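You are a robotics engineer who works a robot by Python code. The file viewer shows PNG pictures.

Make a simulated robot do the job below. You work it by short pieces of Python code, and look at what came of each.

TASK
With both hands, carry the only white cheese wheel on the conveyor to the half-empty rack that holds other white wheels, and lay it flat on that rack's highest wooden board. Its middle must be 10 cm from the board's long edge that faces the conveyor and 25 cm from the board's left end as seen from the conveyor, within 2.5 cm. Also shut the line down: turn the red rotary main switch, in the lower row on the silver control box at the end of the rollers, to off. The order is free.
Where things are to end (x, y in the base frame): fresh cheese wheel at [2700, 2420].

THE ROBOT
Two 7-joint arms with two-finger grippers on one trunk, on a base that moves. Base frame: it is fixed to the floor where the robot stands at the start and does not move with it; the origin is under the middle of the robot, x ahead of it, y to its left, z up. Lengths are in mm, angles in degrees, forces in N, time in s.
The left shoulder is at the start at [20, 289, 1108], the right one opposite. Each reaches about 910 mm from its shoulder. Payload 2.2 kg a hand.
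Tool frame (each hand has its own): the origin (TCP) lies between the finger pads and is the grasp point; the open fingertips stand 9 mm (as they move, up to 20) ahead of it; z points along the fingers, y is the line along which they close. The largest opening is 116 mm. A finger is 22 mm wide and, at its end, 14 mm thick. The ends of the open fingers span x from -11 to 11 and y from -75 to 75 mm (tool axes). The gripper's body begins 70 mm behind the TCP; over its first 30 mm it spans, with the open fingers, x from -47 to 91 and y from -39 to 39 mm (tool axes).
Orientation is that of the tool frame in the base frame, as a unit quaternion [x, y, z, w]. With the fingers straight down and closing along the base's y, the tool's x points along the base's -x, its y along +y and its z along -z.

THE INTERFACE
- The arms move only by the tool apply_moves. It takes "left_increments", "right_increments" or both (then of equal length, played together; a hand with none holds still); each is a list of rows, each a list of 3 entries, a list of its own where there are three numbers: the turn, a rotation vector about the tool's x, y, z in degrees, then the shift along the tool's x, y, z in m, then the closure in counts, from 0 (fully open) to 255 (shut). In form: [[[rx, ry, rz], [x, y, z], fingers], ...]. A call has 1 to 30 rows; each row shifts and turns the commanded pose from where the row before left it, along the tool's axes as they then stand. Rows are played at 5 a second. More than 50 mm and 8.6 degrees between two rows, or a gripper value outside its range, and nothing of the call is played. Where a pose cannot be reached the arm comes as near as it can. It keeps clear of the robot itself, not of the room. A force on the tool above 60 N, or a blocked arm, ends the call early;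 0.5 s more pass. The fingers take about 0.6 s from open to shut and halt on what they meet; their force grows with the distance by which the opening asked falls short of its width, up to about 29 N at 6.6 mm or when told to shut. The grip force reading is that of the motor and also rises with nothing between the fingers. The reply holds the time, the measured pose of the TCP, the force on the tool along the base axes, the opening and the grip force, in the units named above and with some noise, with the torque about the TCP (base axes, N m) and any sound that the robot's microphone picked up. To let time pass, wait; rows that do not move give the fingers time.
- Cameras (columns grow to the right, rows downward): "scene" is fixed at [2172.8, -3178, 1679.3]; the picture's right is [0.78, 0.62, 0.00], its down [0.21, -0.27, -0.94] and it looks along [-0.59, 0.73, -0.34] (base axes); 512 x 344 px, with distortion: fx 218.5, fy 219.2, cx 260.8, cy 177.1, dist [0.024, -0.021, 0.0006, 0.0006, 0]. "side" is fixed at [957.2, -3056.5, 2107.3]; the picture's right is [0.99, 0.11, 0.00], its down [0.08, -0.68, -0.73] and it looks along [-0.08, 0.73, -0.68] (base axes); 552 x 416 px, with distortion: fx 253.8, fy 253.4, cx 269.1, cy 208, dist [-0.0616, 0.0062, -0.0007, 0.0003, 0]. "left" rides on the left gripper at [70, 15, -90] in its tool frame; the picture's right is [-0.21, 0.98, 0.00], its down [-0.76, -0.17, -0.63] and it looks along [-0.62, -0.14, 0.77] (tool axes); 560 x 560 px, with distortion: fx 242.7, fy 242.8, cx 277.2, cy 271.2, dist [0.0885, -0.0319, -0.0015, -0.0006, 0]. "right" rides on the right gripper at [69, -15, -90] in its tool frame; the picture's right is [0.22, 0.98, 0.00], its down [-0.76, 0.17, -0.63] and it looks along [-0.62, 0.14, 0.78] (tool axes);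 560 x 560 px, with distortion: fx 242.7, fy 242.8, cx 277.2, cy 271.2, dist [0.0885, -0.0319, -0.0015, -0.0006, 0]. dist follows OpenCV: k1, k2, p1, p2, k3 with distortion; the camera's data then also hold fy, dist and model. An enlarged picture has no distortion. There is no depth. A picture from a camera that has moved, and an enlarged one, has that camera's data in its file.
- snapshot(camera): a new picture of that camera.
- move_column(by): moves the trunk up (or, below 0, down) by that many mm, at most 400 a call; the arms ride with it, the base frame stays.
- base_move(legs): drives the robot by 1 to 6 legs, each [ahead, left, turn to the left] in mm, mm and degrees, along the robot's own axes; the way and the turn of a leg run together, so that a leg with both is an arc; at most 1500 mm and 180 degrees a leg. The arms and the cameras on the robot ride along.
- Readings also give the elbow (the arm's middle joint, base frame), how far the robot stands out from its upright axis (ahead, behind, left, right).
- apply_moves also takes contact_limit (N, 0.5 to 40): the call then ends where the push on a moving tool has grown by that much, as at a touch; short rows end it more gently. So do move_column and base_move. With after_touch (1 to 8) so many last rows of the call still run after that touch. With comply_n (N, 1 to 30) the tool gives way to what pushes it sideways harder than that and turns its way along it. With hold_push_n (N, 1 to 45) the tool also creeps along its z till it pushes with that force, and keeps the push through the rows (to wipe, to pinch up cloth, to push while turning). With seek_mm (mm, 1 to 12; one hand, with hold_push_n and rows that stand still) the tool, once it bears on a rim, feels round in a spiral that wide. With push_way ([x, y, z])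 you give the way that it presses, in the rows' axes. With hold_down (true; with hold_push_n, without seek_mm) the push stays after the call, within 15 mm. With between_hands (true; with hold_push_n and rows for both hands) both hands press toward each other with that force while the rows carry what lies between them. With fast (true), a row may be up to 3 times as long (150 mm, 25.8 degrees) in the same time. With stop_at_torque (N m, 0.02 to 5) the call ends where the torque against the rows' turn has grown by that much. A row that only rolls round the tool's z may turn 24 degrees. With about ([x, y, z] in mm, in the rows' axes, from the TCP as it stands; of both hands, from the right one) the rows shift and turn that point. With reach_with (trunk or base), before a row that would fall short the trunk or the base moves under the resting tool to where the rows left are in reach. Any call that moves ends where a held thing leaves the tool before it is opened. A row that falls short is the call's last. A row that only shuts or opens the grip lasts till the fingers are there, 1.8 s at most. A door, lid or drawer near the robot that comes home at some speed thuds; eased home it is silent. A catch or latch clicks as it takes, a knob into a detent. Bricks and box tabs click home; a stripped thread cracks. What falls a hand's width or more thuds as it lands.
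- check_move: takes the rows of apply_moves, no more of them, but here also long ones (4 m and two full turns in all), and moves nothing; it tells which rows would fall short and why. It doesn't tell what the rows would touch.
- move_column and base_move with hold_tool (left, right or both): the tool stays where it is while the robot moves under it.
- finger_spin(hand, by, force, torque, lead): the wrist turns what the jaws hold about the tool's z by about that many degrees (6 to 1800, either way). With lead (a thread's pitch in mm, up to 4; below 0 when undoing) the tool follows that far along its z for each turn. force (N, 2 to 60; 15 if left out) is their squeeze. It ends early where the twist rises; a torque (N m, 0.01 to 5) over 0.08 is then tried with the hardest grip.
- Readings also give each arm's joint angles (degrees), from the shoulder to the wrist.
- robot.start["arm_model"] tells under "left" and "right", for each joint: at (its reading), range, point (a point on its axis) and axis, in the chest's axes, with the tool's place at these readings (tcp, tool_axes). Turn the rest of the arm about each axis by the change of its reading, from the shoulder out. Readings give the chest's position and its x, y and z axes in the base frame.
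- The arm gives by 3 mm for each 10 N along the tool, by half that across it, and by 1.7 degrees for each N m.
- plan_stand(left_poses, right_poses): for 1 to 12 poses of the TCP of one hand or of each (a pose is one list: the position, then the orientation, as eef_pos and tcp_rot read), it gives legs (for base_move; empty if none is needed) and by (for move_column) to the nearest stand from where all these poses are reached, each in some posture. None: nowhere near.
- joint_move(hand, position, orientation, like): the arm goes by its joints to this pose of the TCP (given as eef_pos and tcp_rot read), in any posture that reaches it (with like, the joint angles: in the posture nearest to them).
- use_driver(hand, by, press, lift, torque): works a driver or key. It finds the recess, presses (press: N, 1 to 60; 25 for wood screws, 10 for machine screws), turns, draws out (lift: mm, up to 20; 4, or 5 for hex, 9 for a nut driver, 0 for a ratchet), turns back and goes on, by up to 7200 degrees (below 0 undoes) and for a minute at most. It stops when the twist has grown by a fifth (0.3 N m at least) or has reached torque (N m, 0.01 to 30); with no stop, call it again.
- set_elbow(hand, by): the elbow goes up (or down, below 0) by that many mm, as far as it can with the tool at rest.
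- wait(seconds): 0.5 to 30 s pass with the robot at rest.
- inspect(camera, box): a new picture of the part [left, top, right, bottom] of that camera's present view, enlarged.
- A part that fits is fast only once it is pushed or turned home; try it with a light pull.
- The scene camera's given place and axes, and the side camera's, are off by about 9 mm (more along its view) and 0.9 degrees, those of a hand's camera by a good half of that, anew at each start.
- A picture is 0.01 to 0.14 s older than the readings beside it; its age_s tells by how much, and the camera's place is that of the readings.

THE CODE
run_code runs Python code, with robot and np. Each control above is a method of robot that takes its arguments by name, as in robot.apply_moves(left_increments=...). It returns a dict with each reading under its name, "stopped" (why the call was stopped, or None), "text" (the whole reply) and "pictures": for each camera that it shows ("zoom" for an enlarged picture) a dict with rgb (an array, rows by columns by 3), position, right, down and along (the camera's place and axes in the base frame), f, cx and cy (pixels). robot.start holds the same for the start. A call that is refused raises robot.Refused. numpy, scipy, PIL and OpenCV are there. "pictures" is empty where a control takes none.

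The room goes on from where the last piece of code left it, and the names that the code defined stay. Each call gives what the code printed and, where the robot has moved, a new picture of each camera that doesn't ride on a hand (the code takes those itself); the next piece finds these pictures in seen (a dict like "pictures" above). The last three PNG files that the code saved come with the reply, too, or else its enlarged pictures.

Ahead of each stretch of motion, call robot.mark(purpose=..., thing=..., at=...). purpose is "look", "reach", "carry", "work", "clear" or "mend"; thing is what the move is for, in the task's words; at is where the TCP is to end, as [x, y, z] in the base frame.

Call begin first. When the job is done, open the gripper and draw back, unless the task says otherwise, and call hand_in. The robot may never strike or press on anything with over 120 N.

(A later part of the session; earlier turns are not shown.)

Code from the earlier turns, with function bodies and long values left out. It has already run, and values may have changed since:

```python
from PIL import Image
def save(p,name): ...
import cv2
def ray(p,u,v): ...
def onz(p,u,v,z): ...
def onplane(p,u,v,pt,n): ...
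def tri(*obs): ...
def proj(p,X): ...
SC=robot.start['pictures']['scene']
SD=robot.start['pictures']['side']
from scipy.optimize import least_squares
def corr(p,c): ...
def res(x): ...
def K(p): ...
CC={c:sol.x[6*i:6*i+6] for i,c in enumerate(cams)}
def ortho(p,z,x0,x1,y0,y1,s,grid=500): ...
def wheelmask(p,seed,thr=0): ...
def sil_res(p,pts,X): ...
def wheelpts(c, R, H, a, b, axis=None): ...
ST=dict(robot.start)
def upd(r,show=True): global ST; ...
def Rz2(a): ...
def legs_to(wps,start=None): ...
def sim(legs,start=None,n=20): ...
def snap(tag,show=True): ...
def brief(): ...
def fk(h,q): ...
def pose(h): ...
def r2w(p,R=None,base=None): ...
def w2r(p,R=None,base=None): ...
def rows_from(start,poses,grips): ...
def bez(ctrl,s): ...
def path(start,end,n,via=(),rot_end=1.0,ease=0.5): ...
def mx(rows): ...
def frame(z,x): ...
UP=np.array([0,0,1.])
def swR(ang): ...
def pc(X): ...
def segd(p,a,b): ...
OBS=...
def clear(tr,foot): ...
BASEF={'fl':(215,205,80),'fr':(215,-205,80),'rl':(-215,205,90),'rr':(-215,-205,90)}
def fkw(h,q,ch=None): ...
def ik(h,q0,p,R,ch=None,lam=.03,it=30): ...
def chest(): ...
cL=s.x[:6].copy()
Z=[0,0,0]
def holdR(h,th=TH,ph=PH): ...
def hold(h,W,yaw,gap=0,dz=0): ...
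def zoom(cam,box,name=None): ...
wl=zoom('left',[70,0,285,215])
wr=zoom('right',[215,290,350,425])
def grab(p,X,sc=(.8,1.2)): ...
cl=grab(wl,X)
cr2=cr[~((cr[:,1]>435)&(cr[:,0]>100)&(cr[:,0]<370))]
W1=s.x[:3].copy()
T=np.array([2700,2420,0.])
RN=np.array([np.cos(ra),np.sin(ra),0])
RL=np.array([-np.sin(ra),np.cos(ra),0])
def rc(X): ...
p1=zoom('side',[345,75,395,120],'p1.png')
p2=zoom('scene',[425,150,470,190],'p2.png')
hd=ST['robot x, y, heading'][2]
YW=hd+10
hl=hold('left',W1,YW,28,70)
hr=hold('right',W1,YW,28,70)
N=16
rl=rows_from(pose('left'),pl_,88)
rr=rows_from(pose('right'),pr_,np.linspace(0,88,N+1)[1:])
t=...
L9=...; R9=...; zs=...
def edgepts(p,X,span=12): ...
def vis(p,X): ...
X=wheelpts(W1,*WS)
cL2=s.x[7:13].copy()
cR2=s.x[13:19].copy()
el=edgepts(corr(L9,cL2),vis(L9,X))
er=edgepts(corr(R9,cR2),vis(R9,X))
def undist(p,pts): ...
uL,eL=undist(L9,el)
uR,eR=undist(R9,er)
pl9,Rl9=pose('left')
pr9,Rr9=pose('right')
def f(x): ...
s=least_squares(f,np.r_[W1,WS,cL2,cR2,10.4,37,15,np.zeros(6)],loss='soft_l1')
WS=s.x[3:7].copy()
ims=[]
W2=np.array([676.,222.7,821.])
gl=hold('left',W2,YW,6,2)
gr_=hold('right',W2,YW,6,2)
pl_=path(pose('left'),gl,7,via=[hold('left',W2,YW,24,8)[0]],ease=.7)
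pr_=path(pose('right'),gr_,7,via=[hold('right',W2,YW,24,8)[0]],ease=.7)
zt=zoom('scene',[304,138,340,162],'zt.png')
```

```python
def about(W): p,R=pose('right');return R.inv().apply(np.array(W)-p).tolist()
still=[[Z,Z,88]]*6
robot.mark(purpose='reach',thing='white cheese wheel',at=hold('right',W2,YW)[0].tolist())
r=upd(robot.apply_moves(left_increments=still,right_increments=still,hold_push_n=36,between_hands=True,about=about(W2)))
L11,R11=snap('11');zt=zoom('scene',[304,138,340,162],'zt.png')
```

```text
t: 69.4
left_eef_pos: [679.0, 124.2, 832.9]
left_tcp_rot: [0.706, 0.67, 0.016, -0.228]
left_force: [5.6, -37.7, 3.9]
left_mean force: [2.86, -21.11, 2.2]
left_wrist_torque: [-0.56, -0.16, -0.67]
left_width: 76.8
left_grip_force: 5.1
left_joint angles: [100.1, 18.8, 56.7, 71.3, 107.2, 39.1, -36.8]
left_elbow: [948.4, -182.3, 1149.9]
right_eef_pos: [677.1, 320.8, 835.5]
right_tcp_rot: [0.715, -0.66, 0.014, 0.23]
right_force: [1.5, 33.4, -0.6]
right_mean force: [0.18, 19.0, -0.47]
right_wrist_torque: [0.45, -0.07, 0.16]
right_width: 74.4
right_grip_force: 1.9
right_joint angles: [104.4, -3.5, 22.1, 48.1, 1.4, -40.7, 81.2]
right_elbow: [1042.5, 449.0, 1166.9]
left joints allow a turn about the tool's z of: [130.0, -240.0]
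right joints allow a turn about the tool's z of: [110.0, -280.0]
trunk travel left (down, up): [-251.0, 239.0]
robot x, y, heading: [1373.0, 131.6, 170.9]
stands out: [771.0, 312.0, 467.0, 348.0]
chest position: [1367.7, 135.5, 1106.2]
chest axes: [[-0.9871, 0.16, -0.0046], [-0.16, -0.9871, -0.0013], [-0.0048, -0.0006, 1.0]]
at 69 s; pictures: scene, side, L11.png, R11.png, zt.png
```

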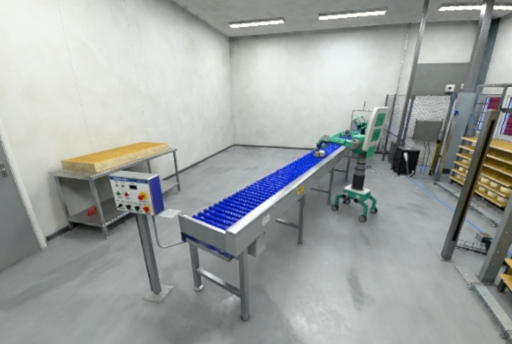

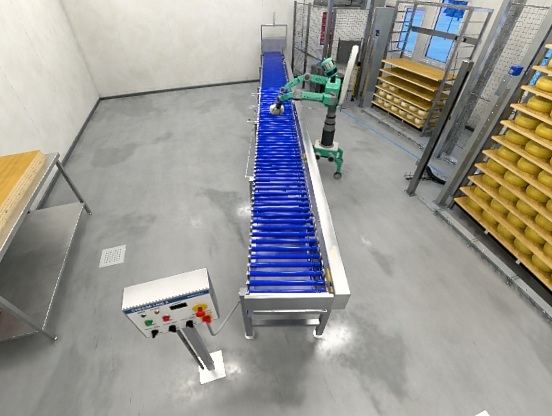

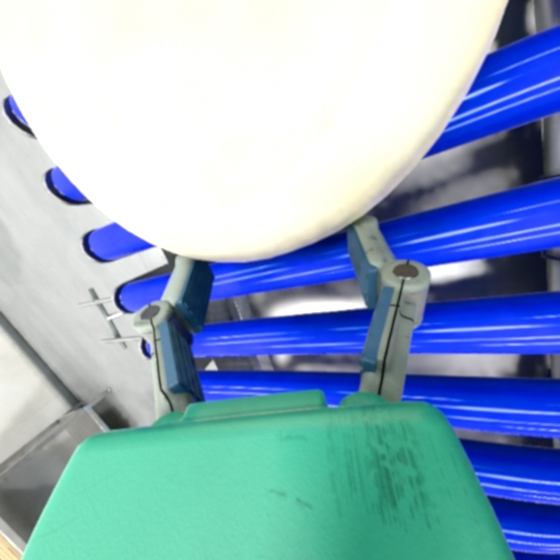

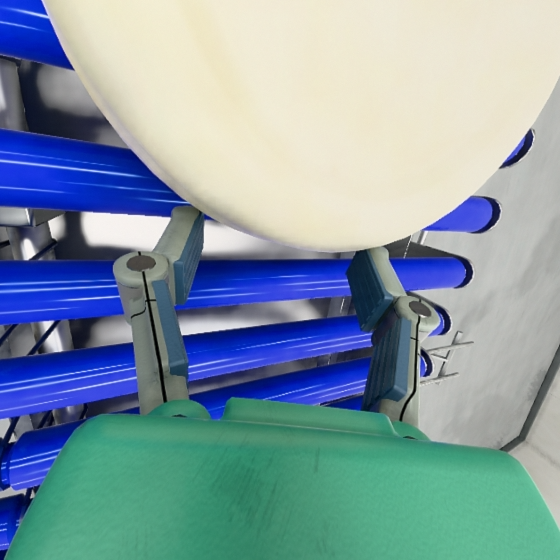

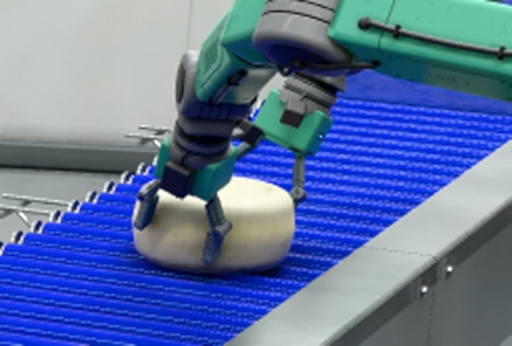

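```python
CMD={h:w2r([0,0,0],hold(h,W2,YW)[1])[1] for h in('left','right')}   # commanded attitudes, robot frame
def both_rows(steps,grip=88):
    out={}
    for h in('left','right'):
        R=r2w([0,0,0],CMD[h])[1]
        out[h+'_increments']=[[Z,(R.inv().apply(d)/1000).tolist(),grip] for d in steps]
    return out
def mid(): return (pose('left')[0]+pose('right')[0])/2
OFF=w2r(W2)-w2r(mid());print(OFF)
def wheel(): return r2w(w2r(mid())+OFF)
robot.mark(purpose='carry',thing='white cheese wheel',at=[2745,2333,1015])
r=upd(robot.apply_moves(**both_rows([[0,0,d] for d in(3,6,9,11,11,9,6,3,0,0)]),hold_push_n=36,between_hands=True,about=about(wheel())))
L12,R12=snap('12');zt=zoom('scene',[304,138,340,162],'zt.png')
```

```text
[  2.1   0.1 -13.2]
t: 71.6
left_eef_pos: [674.6, 125.8, 881.6]
left_tcp_rot: [0.708, 0.67, 0.012, -0.223]
left_force: [1.2, -35.2, -12.7]
left_mean force: [1.52, -35.81, -12.66]
left_wrist_torque: [-0.77, -0.01, -0.46]
left_width: 75.9
left_grip_force: 4.8
left_joint angles: [104.7, 19.8, 58.3, 73.1, 108.5, 43.7, -36.5]
left_elbow: [950.0, -188.3, 1176.8]
right_eef_pos: [675.6, 321.3, 886.4]
right_tcp_rot: [0.715, -0.662, 0.014, 0.226]
right_force: [-1.9, 35.3, -3.6]
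right_mean force: [-1.62, 35.52, -3.52]
right_wrist_torque: [0.63, -0.05, 0.11]
right_width: 75.6
right_grip_force: 3.8
right_joint angles: [110.9, -3.5, 21.6, 51.4, 2.0, -43.4, 83.3]
right_elbow: [1049.1, 445.7, 1208.3]
left joints allow a turn about the tool's z of: [130.0, -230.0]
right joints allow a turn about the tool's z of: [100.0, -280.0]
trunk travel left (down, up): [-251.0, 239.0]
robot x, y, heading: [1373.0, 131.6, 170.9]
stands out: [773.0, 311.0, 472.0, 348.0]
chest position: [1362.8, 137.9, 1105.8]
chest axes: [[-0.9871, 0.16, -0.0091], [-0.16, -0.9871, -0.0008], [-0.0091, 0.0006, 1.0]]
at 72 s; pictures: scene, side, L12.png, R12.png, zt.png
```

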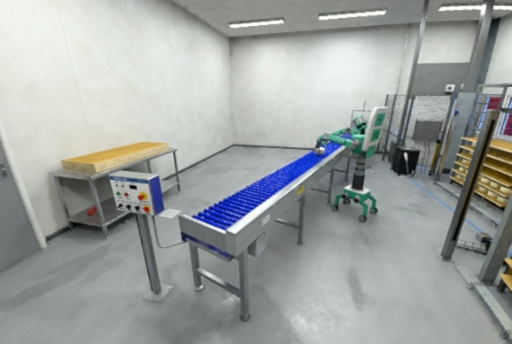

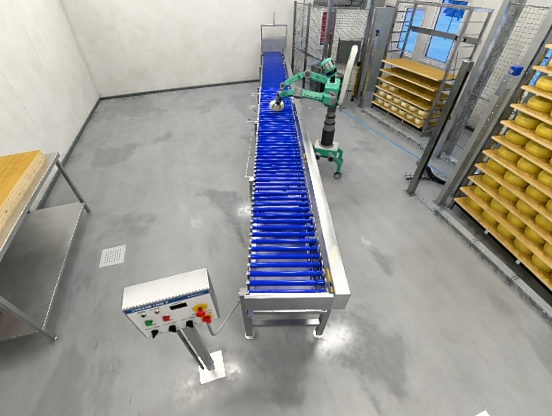

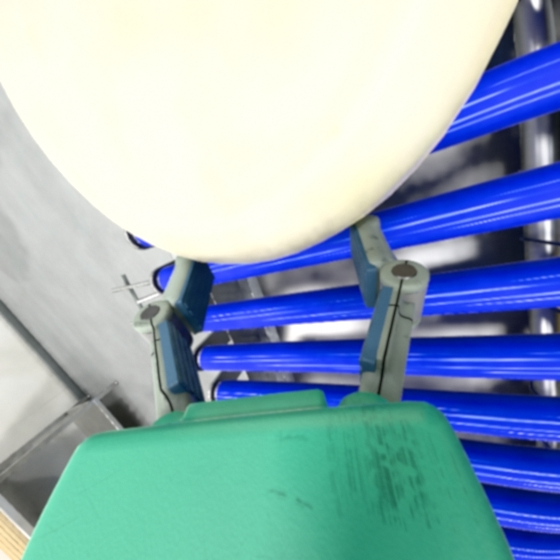

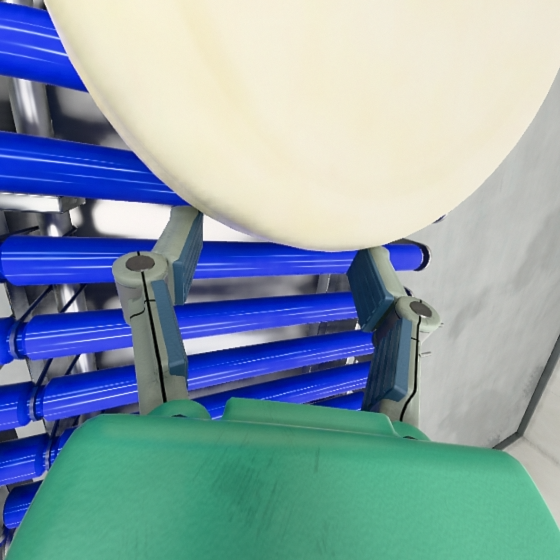

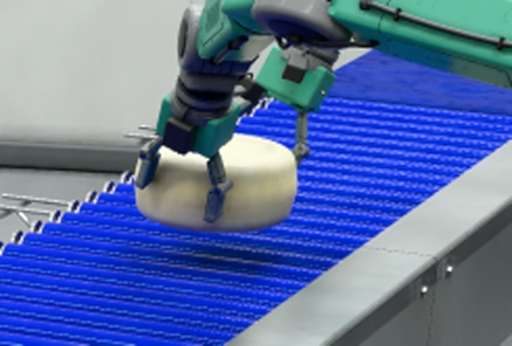

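```python
def fitwheel(Lp,Rp,W,span=25,tilt=True):
    ax=np.zeros(2)
    for sp in(span,8):
        X=wheelpts(W,*WS,axis=ax);o=[]
        for p_ in(Lp,Rp):
            e=edgepts(K(p_),vis(p_,X),sp)
            if len(e)>5: u,e=undist(p_,e);o.append((K(u),e))
        s=least_squares(lambda x:np.concatenate([sil_res(u,e,wheelpts(x[:3],*WS,axis=np.radians(x[3:]))) for u,e in o]+[x[3:]/(5 if tilt else .01)]),np.r_[W,np.degrees(ax)],loss='soft_l1');W=s.x[:3];ax=np.radians(s.x[3:])
    return W,s.x[3:],[len(e) for u,e in o],round(float(np.median(np.abs(s.fun))),2)
print(fitwheel(L11,R11,W2));a=fitwheel(L12,R12,wheel());print(a,a[0]-wheel())
r=upd(robot.move_column(by=210),False);brief()
L13,R13=snap('13');a=fitwheel(L13,R13,wheel());print(a,a[0]-wheel())
```

```text
(array([673. , 224.1, 818. ]), array([-1.7,  2.6]), [48, 41], 0.62)
(array([670.8, 223.7, 864.2]), array([-0.9,  9.6]), [34, 34], 1.47) [-2.2 -0.  -6.6]
stopped None
t 74.6
robot x, y, heading [1373.0, 131.6, 170.9]
left_eef_pos [674.4, 126.1, 1088.8]
left_tcp_rot [0.708, 0.67, 0.012, -0.223]
left_force [1.3, -36.3, -13.4]
left_wrist_torque [-0.75, 0.09, -0.44]
left_width 75.9
left_joint angles [104.6, 19.9, 58.4, 73.4, 108.1, 43.6, -36.1]
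right_eef_pos [674.3, 320.8, 1095.0]
right_tcp_rot [0.714, -0.662, 0.013, 0.226]
right_force [-1.5, 36.5, -10.1]
right_wrist_torque [0.6, -0.1, 0.03]
right_width 75.6
right_joint angles [111.1, -3.4, 21.7, 51.9, 2.0, -42.9, 83.4]
stands out [774.0, 311.0, 473.0, 348.0]
chest position [1361.9, 136.9, 1316.2]
(array([ 670.4,  224.3, 1071.8]), array([0.6, 8.6]), [30, 31], 1.4) [-1.9  0.6 -6.9]
at 75 s; pictures: scene, side, L13.png, R13.png
```

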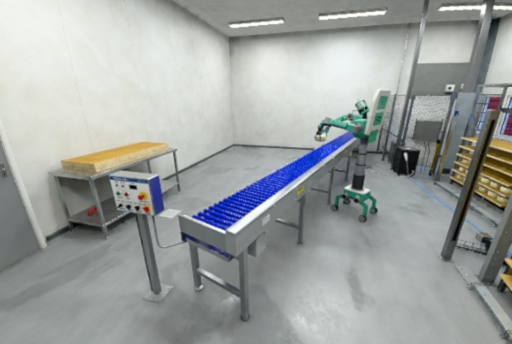

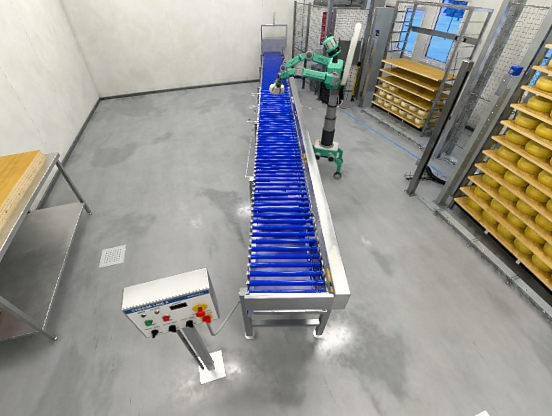

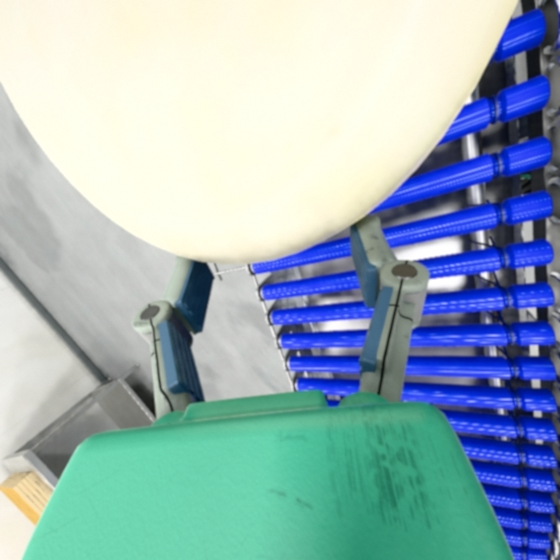

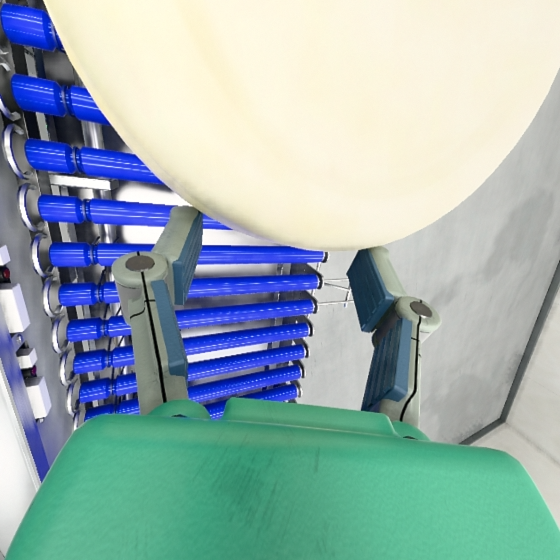

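```python
def fixedviews(W,name='zt.png',w=(18,14)):
    ims=[];ps=[]
    for cam,base,hw in(('side',SD,w[0]),('scene',SC,w[1])):
        u,v=proj(K(base),W)[0];hh=hw*base['rgb'].shape[0]/base['rgb'].shape[1];p_=zoom(cam,[u-hw,v-hh,u+hw,v+hh]);ps.append(p_)
        im=cv2.resize(p_['rgb'],None,fx=1.5,fy=1.5,interpolation=cv2.INTER_CUBIC);cv2.polylines(im,[cv2.convexHull((proj(K(p_),wheelpts(W,*WS))*1.5).astype('i4'))],True,(255,0,0),1)
        ims.append(np.pad(im,((0,max(0,660-im.shape[0])),(0,0),(0,0)))[:660])
    Image.fromarray(np.hstack(ims)).save(name);return ps
fixedviews(wheel())
wr_=w2r(wheel());print(wr_)
foot={**BASEF,'el':(*w2r(ST['left_elbow'])[:2],85),'er':(*w2r(ST['right_elbow'])[:2],85),'w':(*wr_[:2],95),'wl':(610,180,55),'wr':(670,-165,55)}
FIN=np.r_[T[:2]-Rz2(28)@wr_[:2],28];print(FIN)
PRE=np.r_[FIN[:2]-260*RN[:2]-60*RL[:2],28]
for wps in([(1560,750,105),PRE],[(1600,800,100),PRE],[(1520,900,95),PRE]):
    lg=legs_to(wps);print(lg,clear(sim(lg),BASEF),{k:v for k,v in clear(sim(lg),foot).items() if k!='conv'})
```

```text
[ 706.4   19.9 1078.7]
[2085.6 2070.7   28. ]
[[291.1, -618.0, -65.9], [1274.1, 173.1, -77.0]] {'conv': (-13, 'fl', [1350.0, 300.0, 154.0]), 'black': (341, 'fl', [1884.0, 1896.0, 28.0]), 'rail': (297, 'fr', [1884.0, 1896.0, 28.0])} {'rail': (-72, 'w', [1785.0, 1815.0, 36.0]), 'black': (121, 'el', [1884.0, 1896.0, 28.0])}
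[[327.6, -678.0, -70.9], [1186.3, 241.3, -72.0]] {'conv': (-14, 'fl', [1348.0, 280.0, 157.0]), 'black': (341, 'fl', [1884.0, 1896.0, 28.0]), 'rail': (297, 'fr', [1884.0, 1896.0, 28.0])} {'rail': (-82, 'w', [1795.0, 1814.0, 35.0]), 'black': (121, 'el', [1884.0, 1896.0, 28.0])}
[[497.9, -679.8, -75.9], [1111.4, 165.2, -67.0]] {'conv': (-53, 'fl', [1305.0, 373.0, 148.0]), 'black': (341, 'fl', [1884.0, 1896.0, 28.0]), 'rail': (297, 'fr', [1884.0, 1896.0, 28.0])} {'rail': (-90, 'w', [1797.0, 1825.0, 35.0]), 'black': (121, 'el', [1884.0, 1896.0, 28.0])}
at 75 s; pictures: zt.png
```

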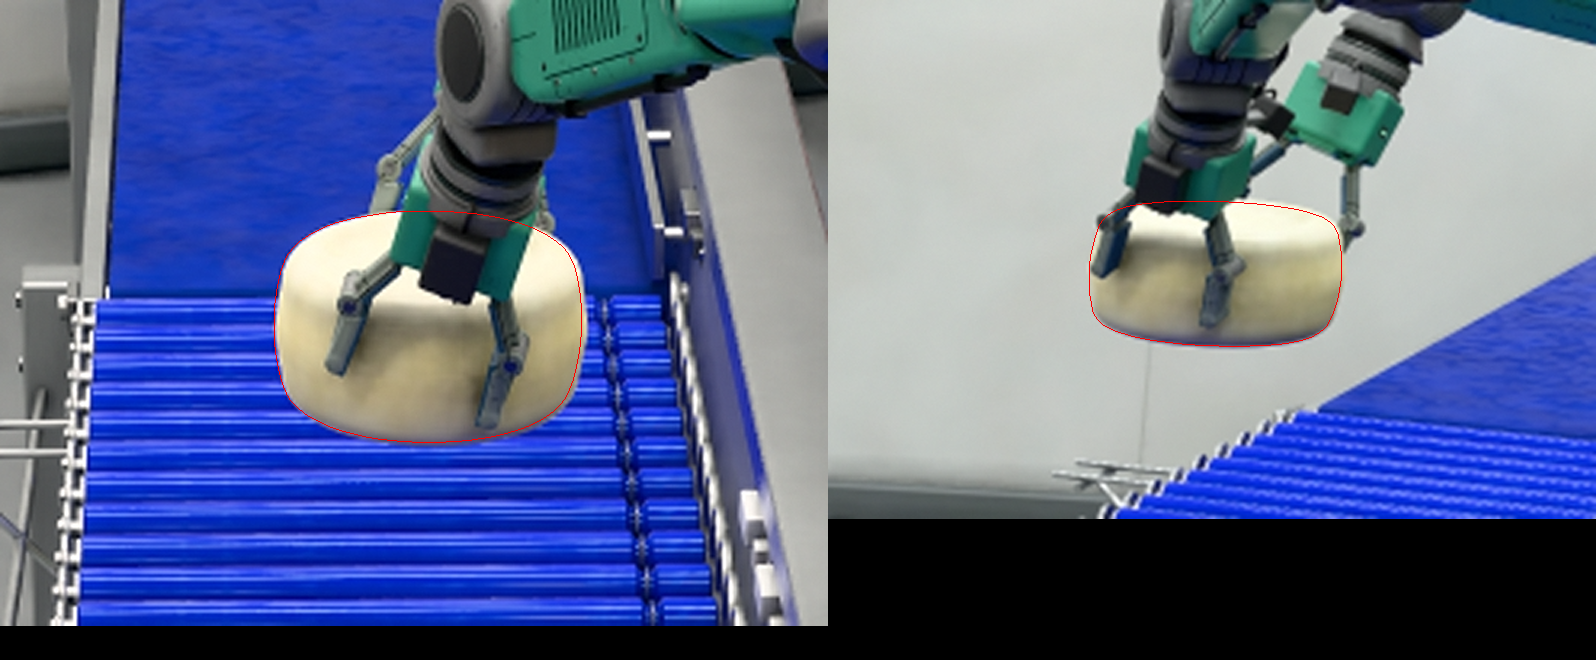

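```python
def rk(n,l): return tuple((T+n*RN+l*RL)[:2])
OBS['tallpost']=[rk(-230,380),rk(-150,380),rk(-150,470),rk(-230,470),rk(-230,380)];OBS['rackside']=[rk(-100,235),rk(500,235)]
lg=legs_to([(1690,700,100),PRE]);print(lg,clear(sim(lg),BASEF));c=clear(sim(lg),foot);print(c)
if c['tallpost'][0]>120 and c['rackside'][0]>120:
    r=upd(robot.base_move(legs=lg),False);brief()
    L14,R14=snap('14');print(rc(wheel()));fixedviews(wheel(),w=(28,28))
```

```text
[[184.4, -669.3, -70.9], [1240.2, 374.6, -72.0]] {'conv': (9, 'fl', [1371.0, 236.0, 160.0]), 'rail': (297, 'fr', [1884.0, 1896.0, 28.0]), 'black': (341, 'fl', [1884.0, 1896.0, 28.0])}
{'conv': (-83, 'w', [1441.0, 466.0, 135.0]), 'rail': (-78, 'w', [1798.0, 1800.0, 35.0]), 'black': (121, 'el', [1884.0, 1896.0, 28.0]), 'tallpost': (253, 'wl', [1884.0, 1896.0, 28.0]), 'rackside': (235, 'wl', [1884.0, 1896.0, 28.0])}
stopped None
t 84.9
robot x, y, heading [1861.6, 1964.8, 30.2]
left_eef_pos [2394.5, 2415.5, 1092.3]
left_tcp_rot [0.871, -0.438, 0.214, -0.063]
left_force [-23.2, 26.2, -12.3]
left_wrist_torque [0.59, 0.51, -0.36]
left_width 76.4
left_joint angles [104.8, 19.9, 58.3, 73.6, 108.2, 43.7, -35.7]
right_eef_pos [2517.9, 2264.9, 1096.8]
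right_tcp_rot [0.382, 0.896, 0.21, -0.089]
right_force [23.3, -26.0, -9.0]
right_wrist_torque [-0.56, -0.36, 0.08]
right_width 75.6
right_joint angles [111.4, -3.3, 21.7, 52.5, 2.0, -42.6, 83.3]
stands out [773.0, 312.0, 473.0, 348.0]
chest position [1870.6, 1973.1, 1316.3]
[-250.8   43.3 1081.3]
at 85 s; pictures: scene, side, L14.png, R14.png, zt.png
```

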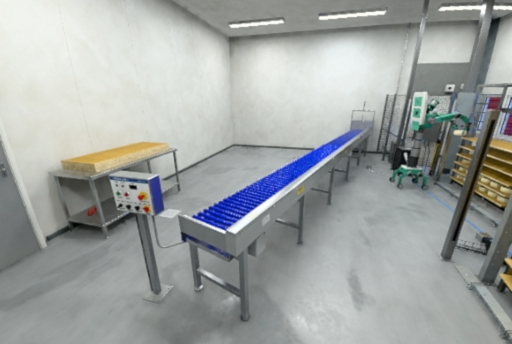

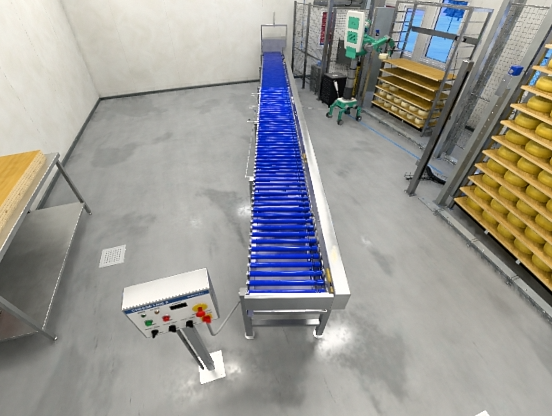

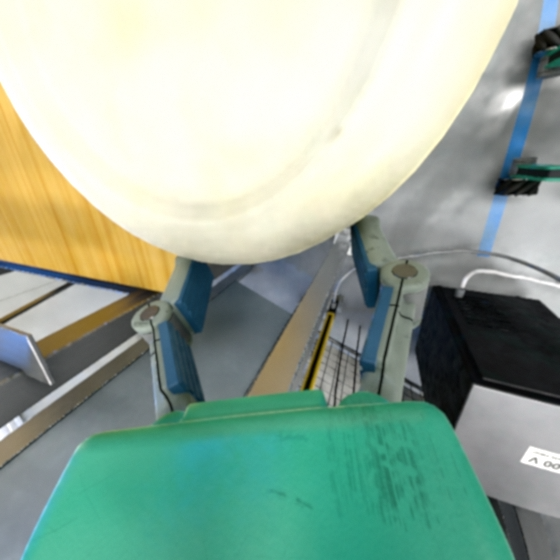

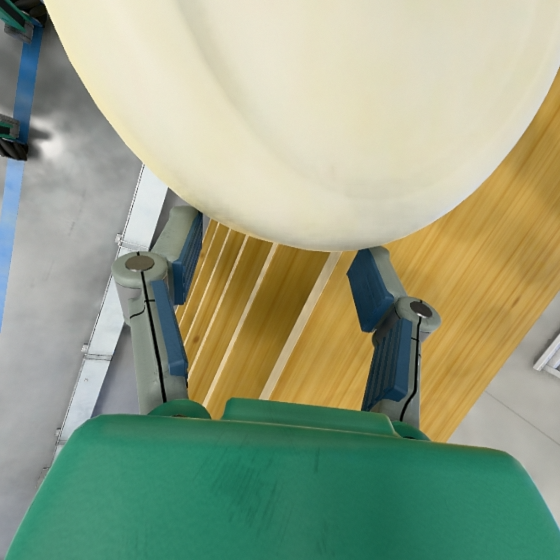

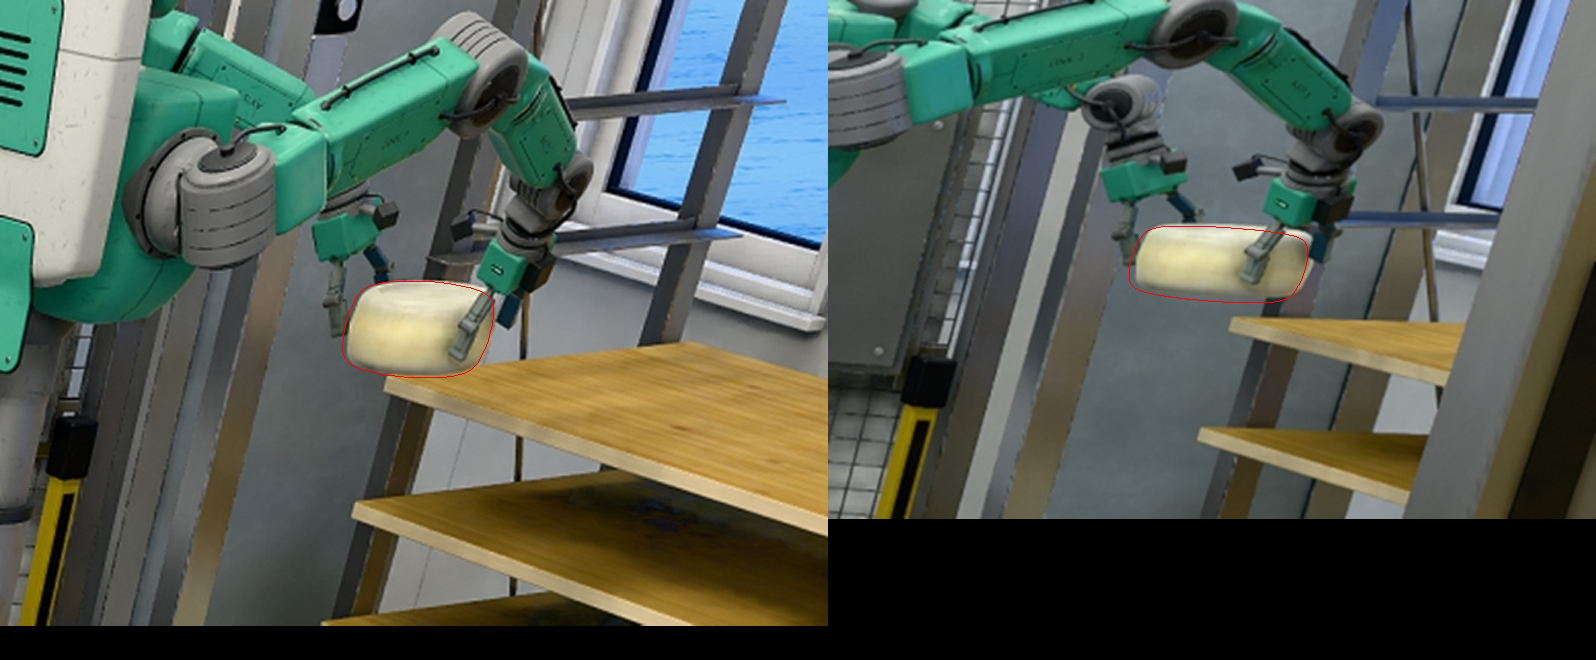

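```python
bl=zoom('left',[0,220,190,410],'bl.png');br=zoom('right',[200,240,370,410],'br.png')
fv=fixedviews(wheel(),name='zt.png',w=(28,28))
for z in(950,960,970,980):
    print(z,'left end',rc(onz(K(L14),2,262,z)),rc(onz(K(L14),160,291.5,z)),'front',rc(onz(K(R14),340,254,z)),rc(onz(K(R14),268,399,z)),'corner',rc(onz(K(fv[0]),(388-2)/1.5,(378+1)/1.5,z)),rc(onz(K(fv[1]),(1233-828-4)/1.5,(318+2)/1.5,z)))
for z in(0,40,70): print(z,'rail',rc(onz(K(R14),143,166,z)),rc(onz(K(R14),116,240,z)),rc(onz(K(R14),82,352,z)),rc(onz(K(R14),56,438,z)))
print('wheels',rc(onz(K(R14),29,152,55)),rc(onz(K(L14),496,187,55)),rc(onz(K(L14),534,42,55)),'base',rc(np.r_[ST['robot x, y, heading'][:2],0]))
```

```text
950 left end [374.1 264.1 950. ] [-21.6 264.2 950. ] front [-78.3 -47.1 950. ] [ -78.6 -279.4  950. ] corner [-17.1 324.8 950. ] [ 16.8 430.7 950. ]
960 left end [346.  257.1 960. ] [-33.5 257.1 960. ] front [-87.  -46.4 960. ] [ -87.2 -269.1  960. ] corner [-52.2 287.4 960. ] [-25.6 360.3 960. ]
970 left end [317.8 250.  970. ] [-45.5 250.1 970. ] front [-95.6 -45.7 970. ] [ -95.9 -258.7  970. ] corner [-87.3 250.  970. ] [-68.  289.9 970. ]
980 left end [289.6 243.  980. ] [-57.4 243.  980. ] front [-104.2  -45.   980. ] [-104.5 -248.4  980. ] corner [-122.5  212.6  980. ] [-110.4  219.5  980. ]
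0 rail [-363.8  -87.8    0. ] [-385.1 -411.8    0. ] [-386.8 -977.8    0. ] [ -385.5 -1496.      0. ]
40 rail [-361.2  -85.9   40. ] [-381.8 -399.    40. ] [-383.4 -946.    40. ] [ -382.2 -1446.8    40. ]
70 rail [-359.3  -84.4   70. ] [-379.3 -389.4   70. ] [-380.9 -922.1   70. ] [ -379.7 -1409.9    70. ]
wheels [-656.8 -187.1   55. ] [-679.   191.8   55. ] [-665.  -201.5   55. ] base [-953.9  -11.6    0. ]
at 85 s; pictures: bl.png, br.png, zt.png
```

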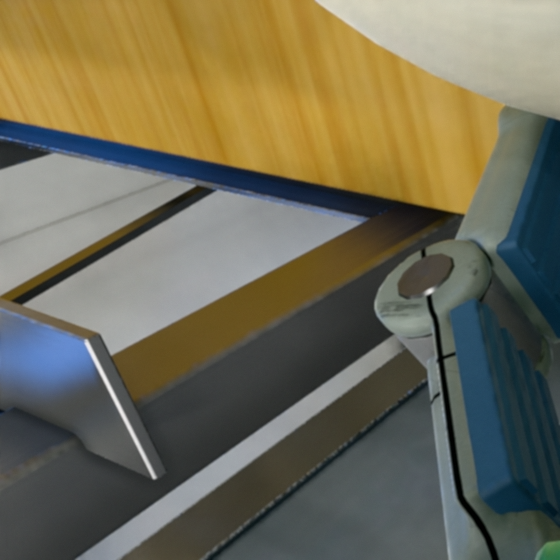

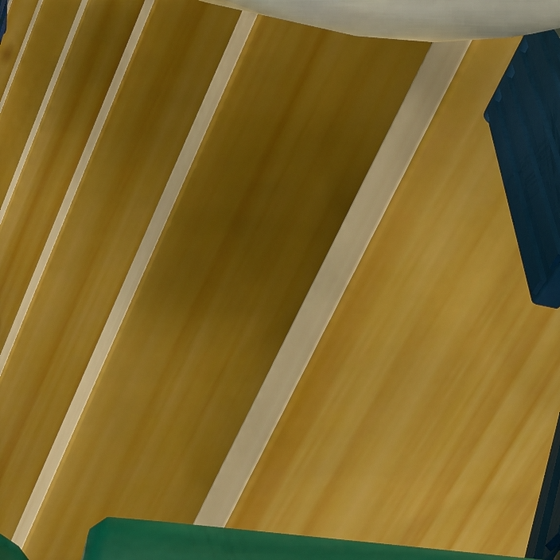

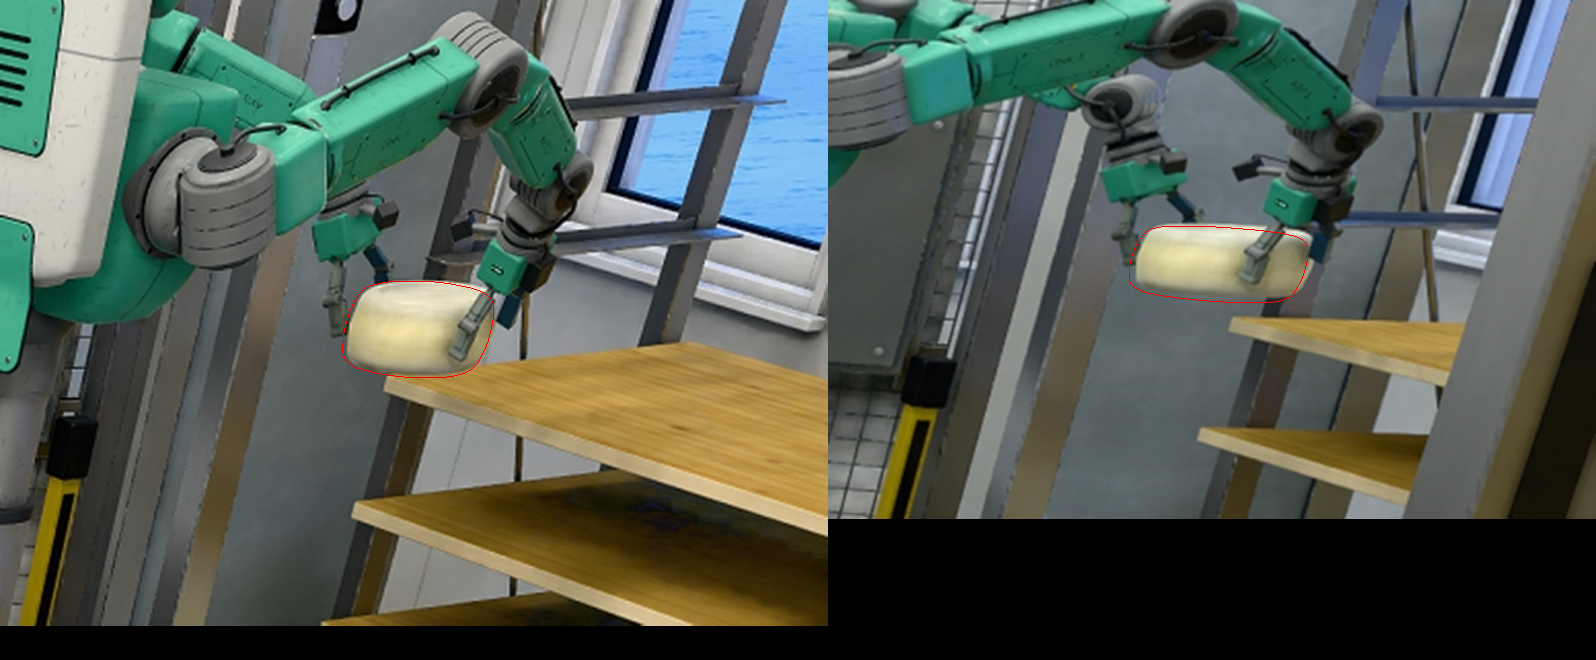

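```python
wr_=w2r(wheel());FIN=np.r_[(T-12*RN-3*RL)[:2]-Rz2(28)@wr_[:2],28]
lg=legs_to([FIN]);print(lg,clear(sim(lg),BASEF),clear(sim(lg),foot))
r=upd(robot.base_move(legs=lg),False);brief()
L15,R15=snap('15');print(rc(wheel()));fv2=fixedviews(wheel(),w=(28,28))
```

```text
[[236.8, -24.7, -2.2]] {'rail': (48, 'fr', [2081.0, 2058.0, 28.0]), 'black': (211, 'fl', [2081.0, 2058.0, 28.0]), 'tallpost': (261, 'fl', [2081.0, 2058.0, 28.0]), 'rackside': (327, 'fl', [2081.0, 2058.0, 28.0])} {'rail': (-82, 'er', [2058.0, 2049.0, 28.0]), 'black': (-10, 'el', [2081.0, 2058.0, 28.0]), 'tallpost': (41, 'el', [2081.0, 2058.0, 28.0]), 'rackside': (29, 'wl', [2069.0, 2054.0, 28.0])}
stopped stopped in leg 1: the held thing left the tool; the commanded pose is now the measured one
t 86.8
robot x, y, heading [1872.4, 1965.9, 29.8]
left_eef_pos [2402.3, 2415.5, 1091.5]
left_tcp_rot [0.869, -0.444, 0.21, -0.064]
left_force [-0.5, -0.9, 0.3]
left_wrist_torque [0.0, 0.0, 0.0]
left_width 74.4
left_joint angles [104.5, 19.6, 58.5, 72.8, 108.5, 44.5, -36.7]
right_eef_pos [2523.7, 2264.2, 1098.4]
right_tcp_rot [0.382, 0.896, 0.208, -0.085]
right_force [0.2, 0.2, -0.3]
right_wrist_torque [0.01, -0.02, -0.01]
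right_width 74.1
right_joint angles [111.0, -3.8, 21.2, 51.4, 2.1, -43.4, 83.3]
stands out [771.0, 312.0, 471.0, 349.0]
chest position [1875.2, 1972.0, 1315.3]
[-245.    39.8 1081.8]
at 87 s; pictures: scene, side, L15.png, R15.png, zt.png
```

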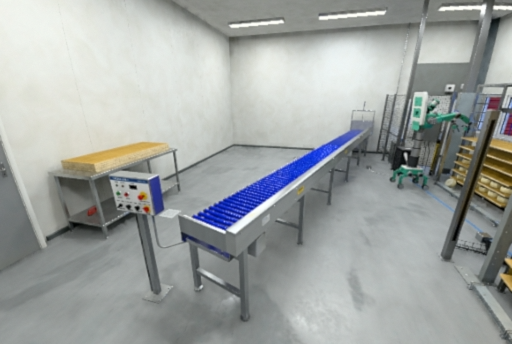

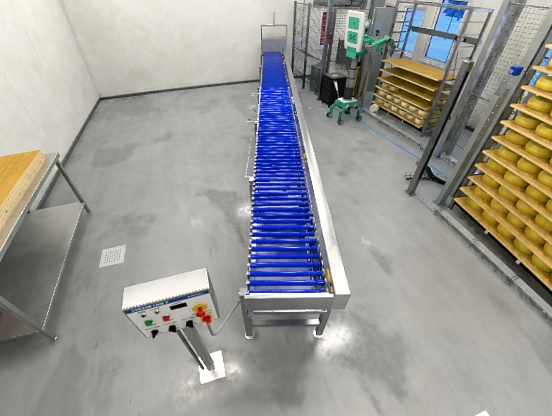

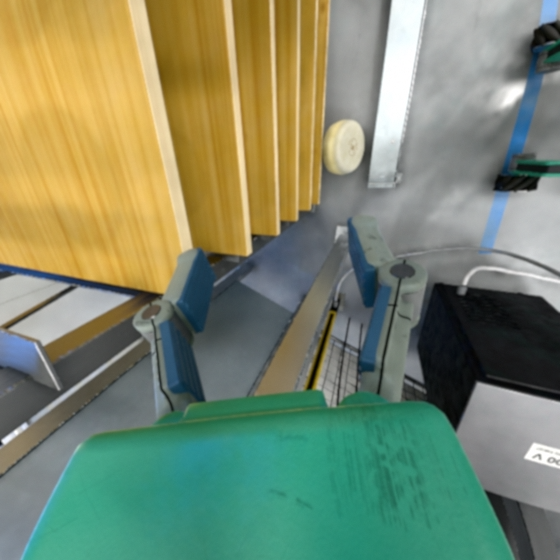

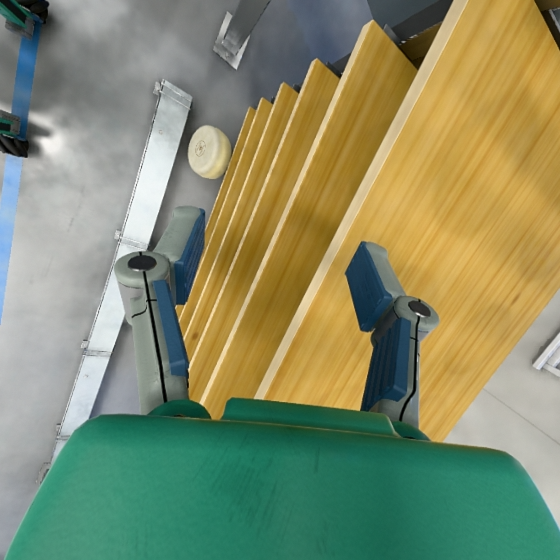

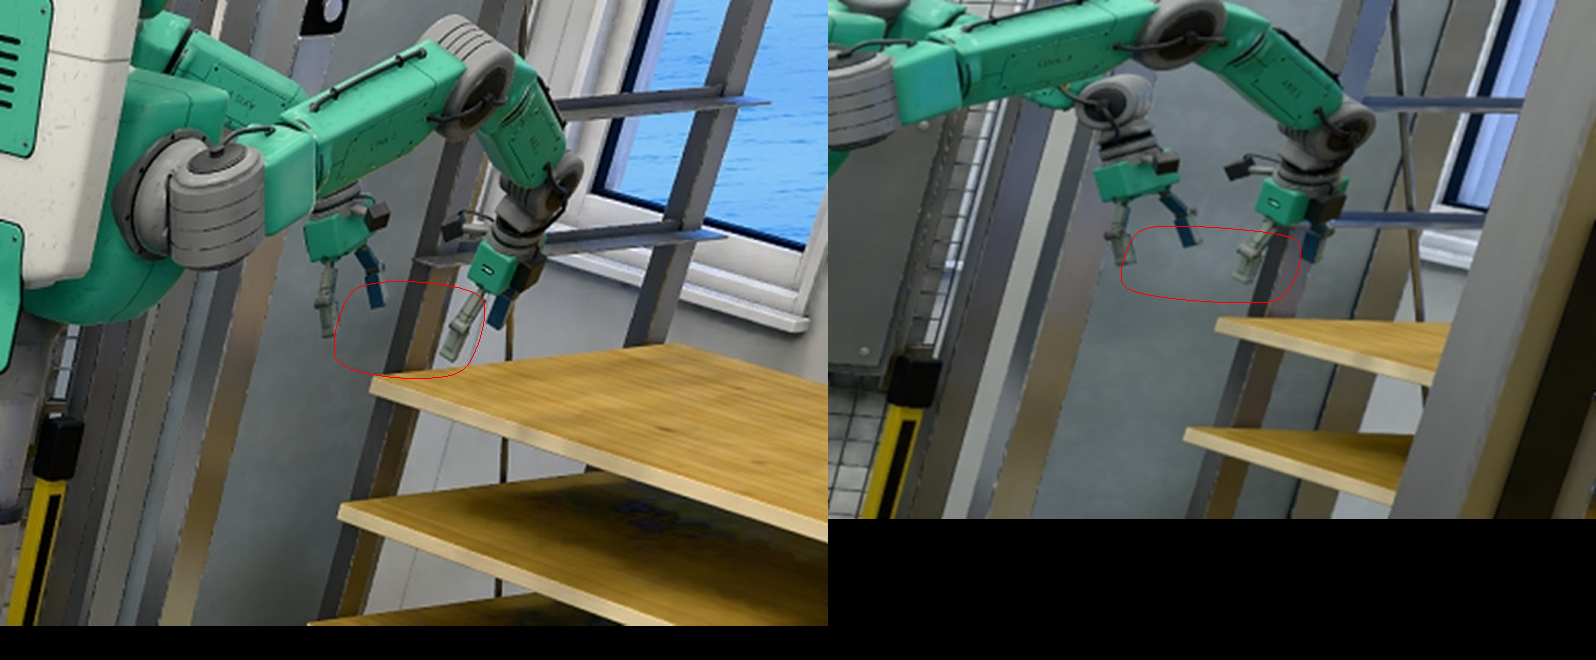

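```python
print(r['text'])
d1=zoom('left',[300,100,410,210],'d1.png');d2=zoom('right',[150,95,260,205],'d2.png');d3=zoom('side',[356,92,396,122],'d3.png')
```

```text
t: 86.8
left_eef_pos: [2402.3, 2415.5, 1091.5]
left_tcp_rot: [0.869, -0.444, 0.21, -0.064]
left_force: [-0.5, -0.9, 0.3]
left_wrist_torque: [0.0, 0.0, 0.0]
left_width: 74.4
left_grip_force: 0.0
left_joint angles: [104.5, 19.6, 58.5, 72.8, 108.5, 44.5, -36.7]
left_elbow: [1993.0, 2484.6, 1388.4]
right_eef_pos: [2523.7, 2264.2, 1098.4]
right_tcp_rot: [0.382, 0.896, 0.208, -0.085]
right_force: [0.2, 0.2, -0.3]
right_wrist_torque: [0.01, -0.02, -0.01]
right_width: 74.1
right_grip_force: 0.0
right_joint angles: [111.0, -3.8, 21.2, 51.4, 2.1, -43.4, 83.3]
right_elbow: [2314.7, 1936.0, 1418.3]
trunk travel left (down, up): [-461.0, 29.0]
robot x, y, heading: [1872.4, 1965.9, 29.8]
stands out: [771.0, 312.0, 471.0, 349.0]
chest position: [1875.2, 1972.0, 1315.3]
chest axes: [[0.8661, 0.4998, -0.0058], [-0.4998, 0.8661, -0.0007], [0.0046, 0.0035, 1.0]]
heard: thud
stopped in leg 1: the held thing left the tool; the commanded pose is now the measured one
at 87 s; pictures: d1.png, d2.png, d3.png
```

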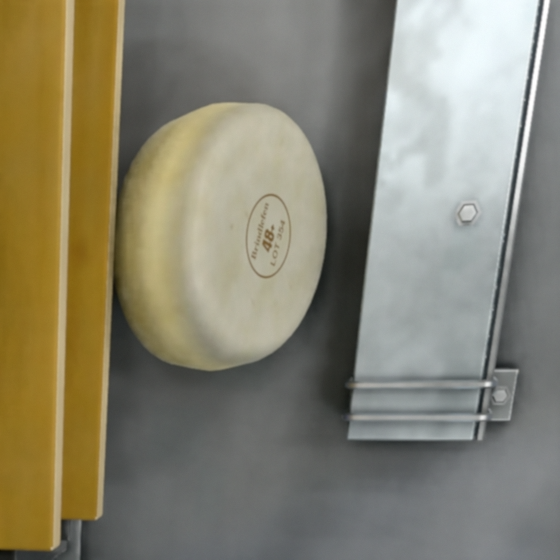

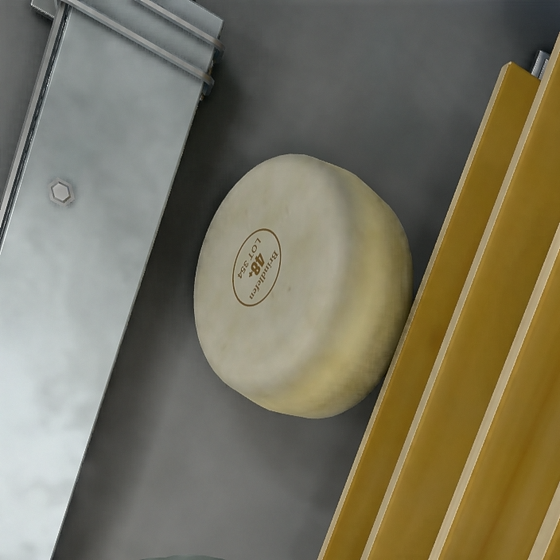

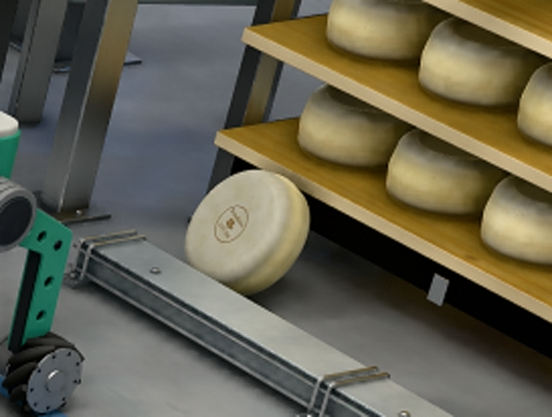

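```python
r=upd(robot.wait(seconds=1),False)
d1b=zoom('left',[300,100,410,210]);d2b=zoom('right',[150,95,260,205])
print(np.abs(cv2.GaussianBlur(d1b['rgb'].astype('f4')-d1['rgb'],(0,0),3)).max())
print('stamp',rc(tri((K(d1),268,236),(K(d2),256,268))[0]),tri((K(d1),268,236),(K(d2),256,268))[1])
for nm,a,b,c in(('bolt',(467,213),(61,192),(156,270)),('railend in',(348,439),(223,19),(122,234)),('board corner',(102,517),(508,62),(219,132))):
    X,e=tri((K(d1),*a),(K(d2),*b));print(nm,rc(X),e,rc(tri((K(d1),*a),(K(d2),*b),(K(d3),*c))[0]))
def wp2(x):
    ax=np.cos(np.radians(x[3]))*UP+np.sin(np.radians(x[3]))*(-np.cos(np.radians(x[4]))*RN+np.sin(np.radians(x[4]))*RL)
    v=np.cross(UP,ax);v=v/np.linalg.norm(v)*np.radians(x[3]);return wheelpts(T+x[0]*RN+x[1]*RL+x[2]*UP,*WS,axis=v[:2])
o1=np.array([(240,102),(213,103),(180,117),(150,137),(130,167),(118,205),(114,250),(120,300),(138,338),(165,362),(205,371),(250,364),(285,340),(312,300),(326,250),(325,195),(311,146),(285,113)],float)
o2=np.array([(295,154),(260,163),(228,192),(205,235),(194,290),(199,340),(220,380),(262,407),(312,419),(345,412),(372,385),(398,338),(411,290),(408,245),(385,205),(350,172),(322,159)],float)
s=least_squares(lambda x:np.r_[sil_res(K(d1),o1+x[5:7],wp2(x)),sil_res(K(d2),o2-x[5:7],wp2(x)),x[5:7]/4,wp2(x)[:,2].min()/1],[-185,50,80,45,0,0,0],loss='soft_l1');print(s.x,np.std(s.fun));WF=s.x[:5].copy()
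X=rc(wp2(WF));print(X.min(0),X.max(0))
ims=[]
for p_ in(d1b,d2b,d3):
    im=p_['rgb'].copy();cv2.polylines(im,[cv2.convexHull(proj(K(p_),wp2(WF)).astype('i4'))],True,(255,0,0),1);ims.append(np.pad(im,((0,560-im.shape[0]),(0,0),(0,0))))
Image.fromarray(np.hstack(ims)).save('w.png')
Image.fromarray(np.vstack([np.hstack([p_['rgb'][:330] for p_ in row]) for row in((L11,R11),(L13,R13),(L14,R14))])).save('cmp.png')
```

```text
30.249372
stamp [-197.    49.4  121.6] [1.1 1.1]
bolt [-331.1   39.6   73.5] [1. 1.] [-329.7   38.    62.5]
railend in [-265.7  196.4   72.4] [1. 1.] [-264.6  199.    51.2]
board corner [-92.3 244.2 183.8] [0.6 0.6] [-87.7 243.9 173.7]
[-159.7   44.5   91.8   61.7   -2.4    1.7   -9.3] 1.1018195059344555
[-232.2  -46.7    0.9] [-87.2 135.7 182.8]
at 88 s; pictures: scene, side, w.png, cmp.png
```

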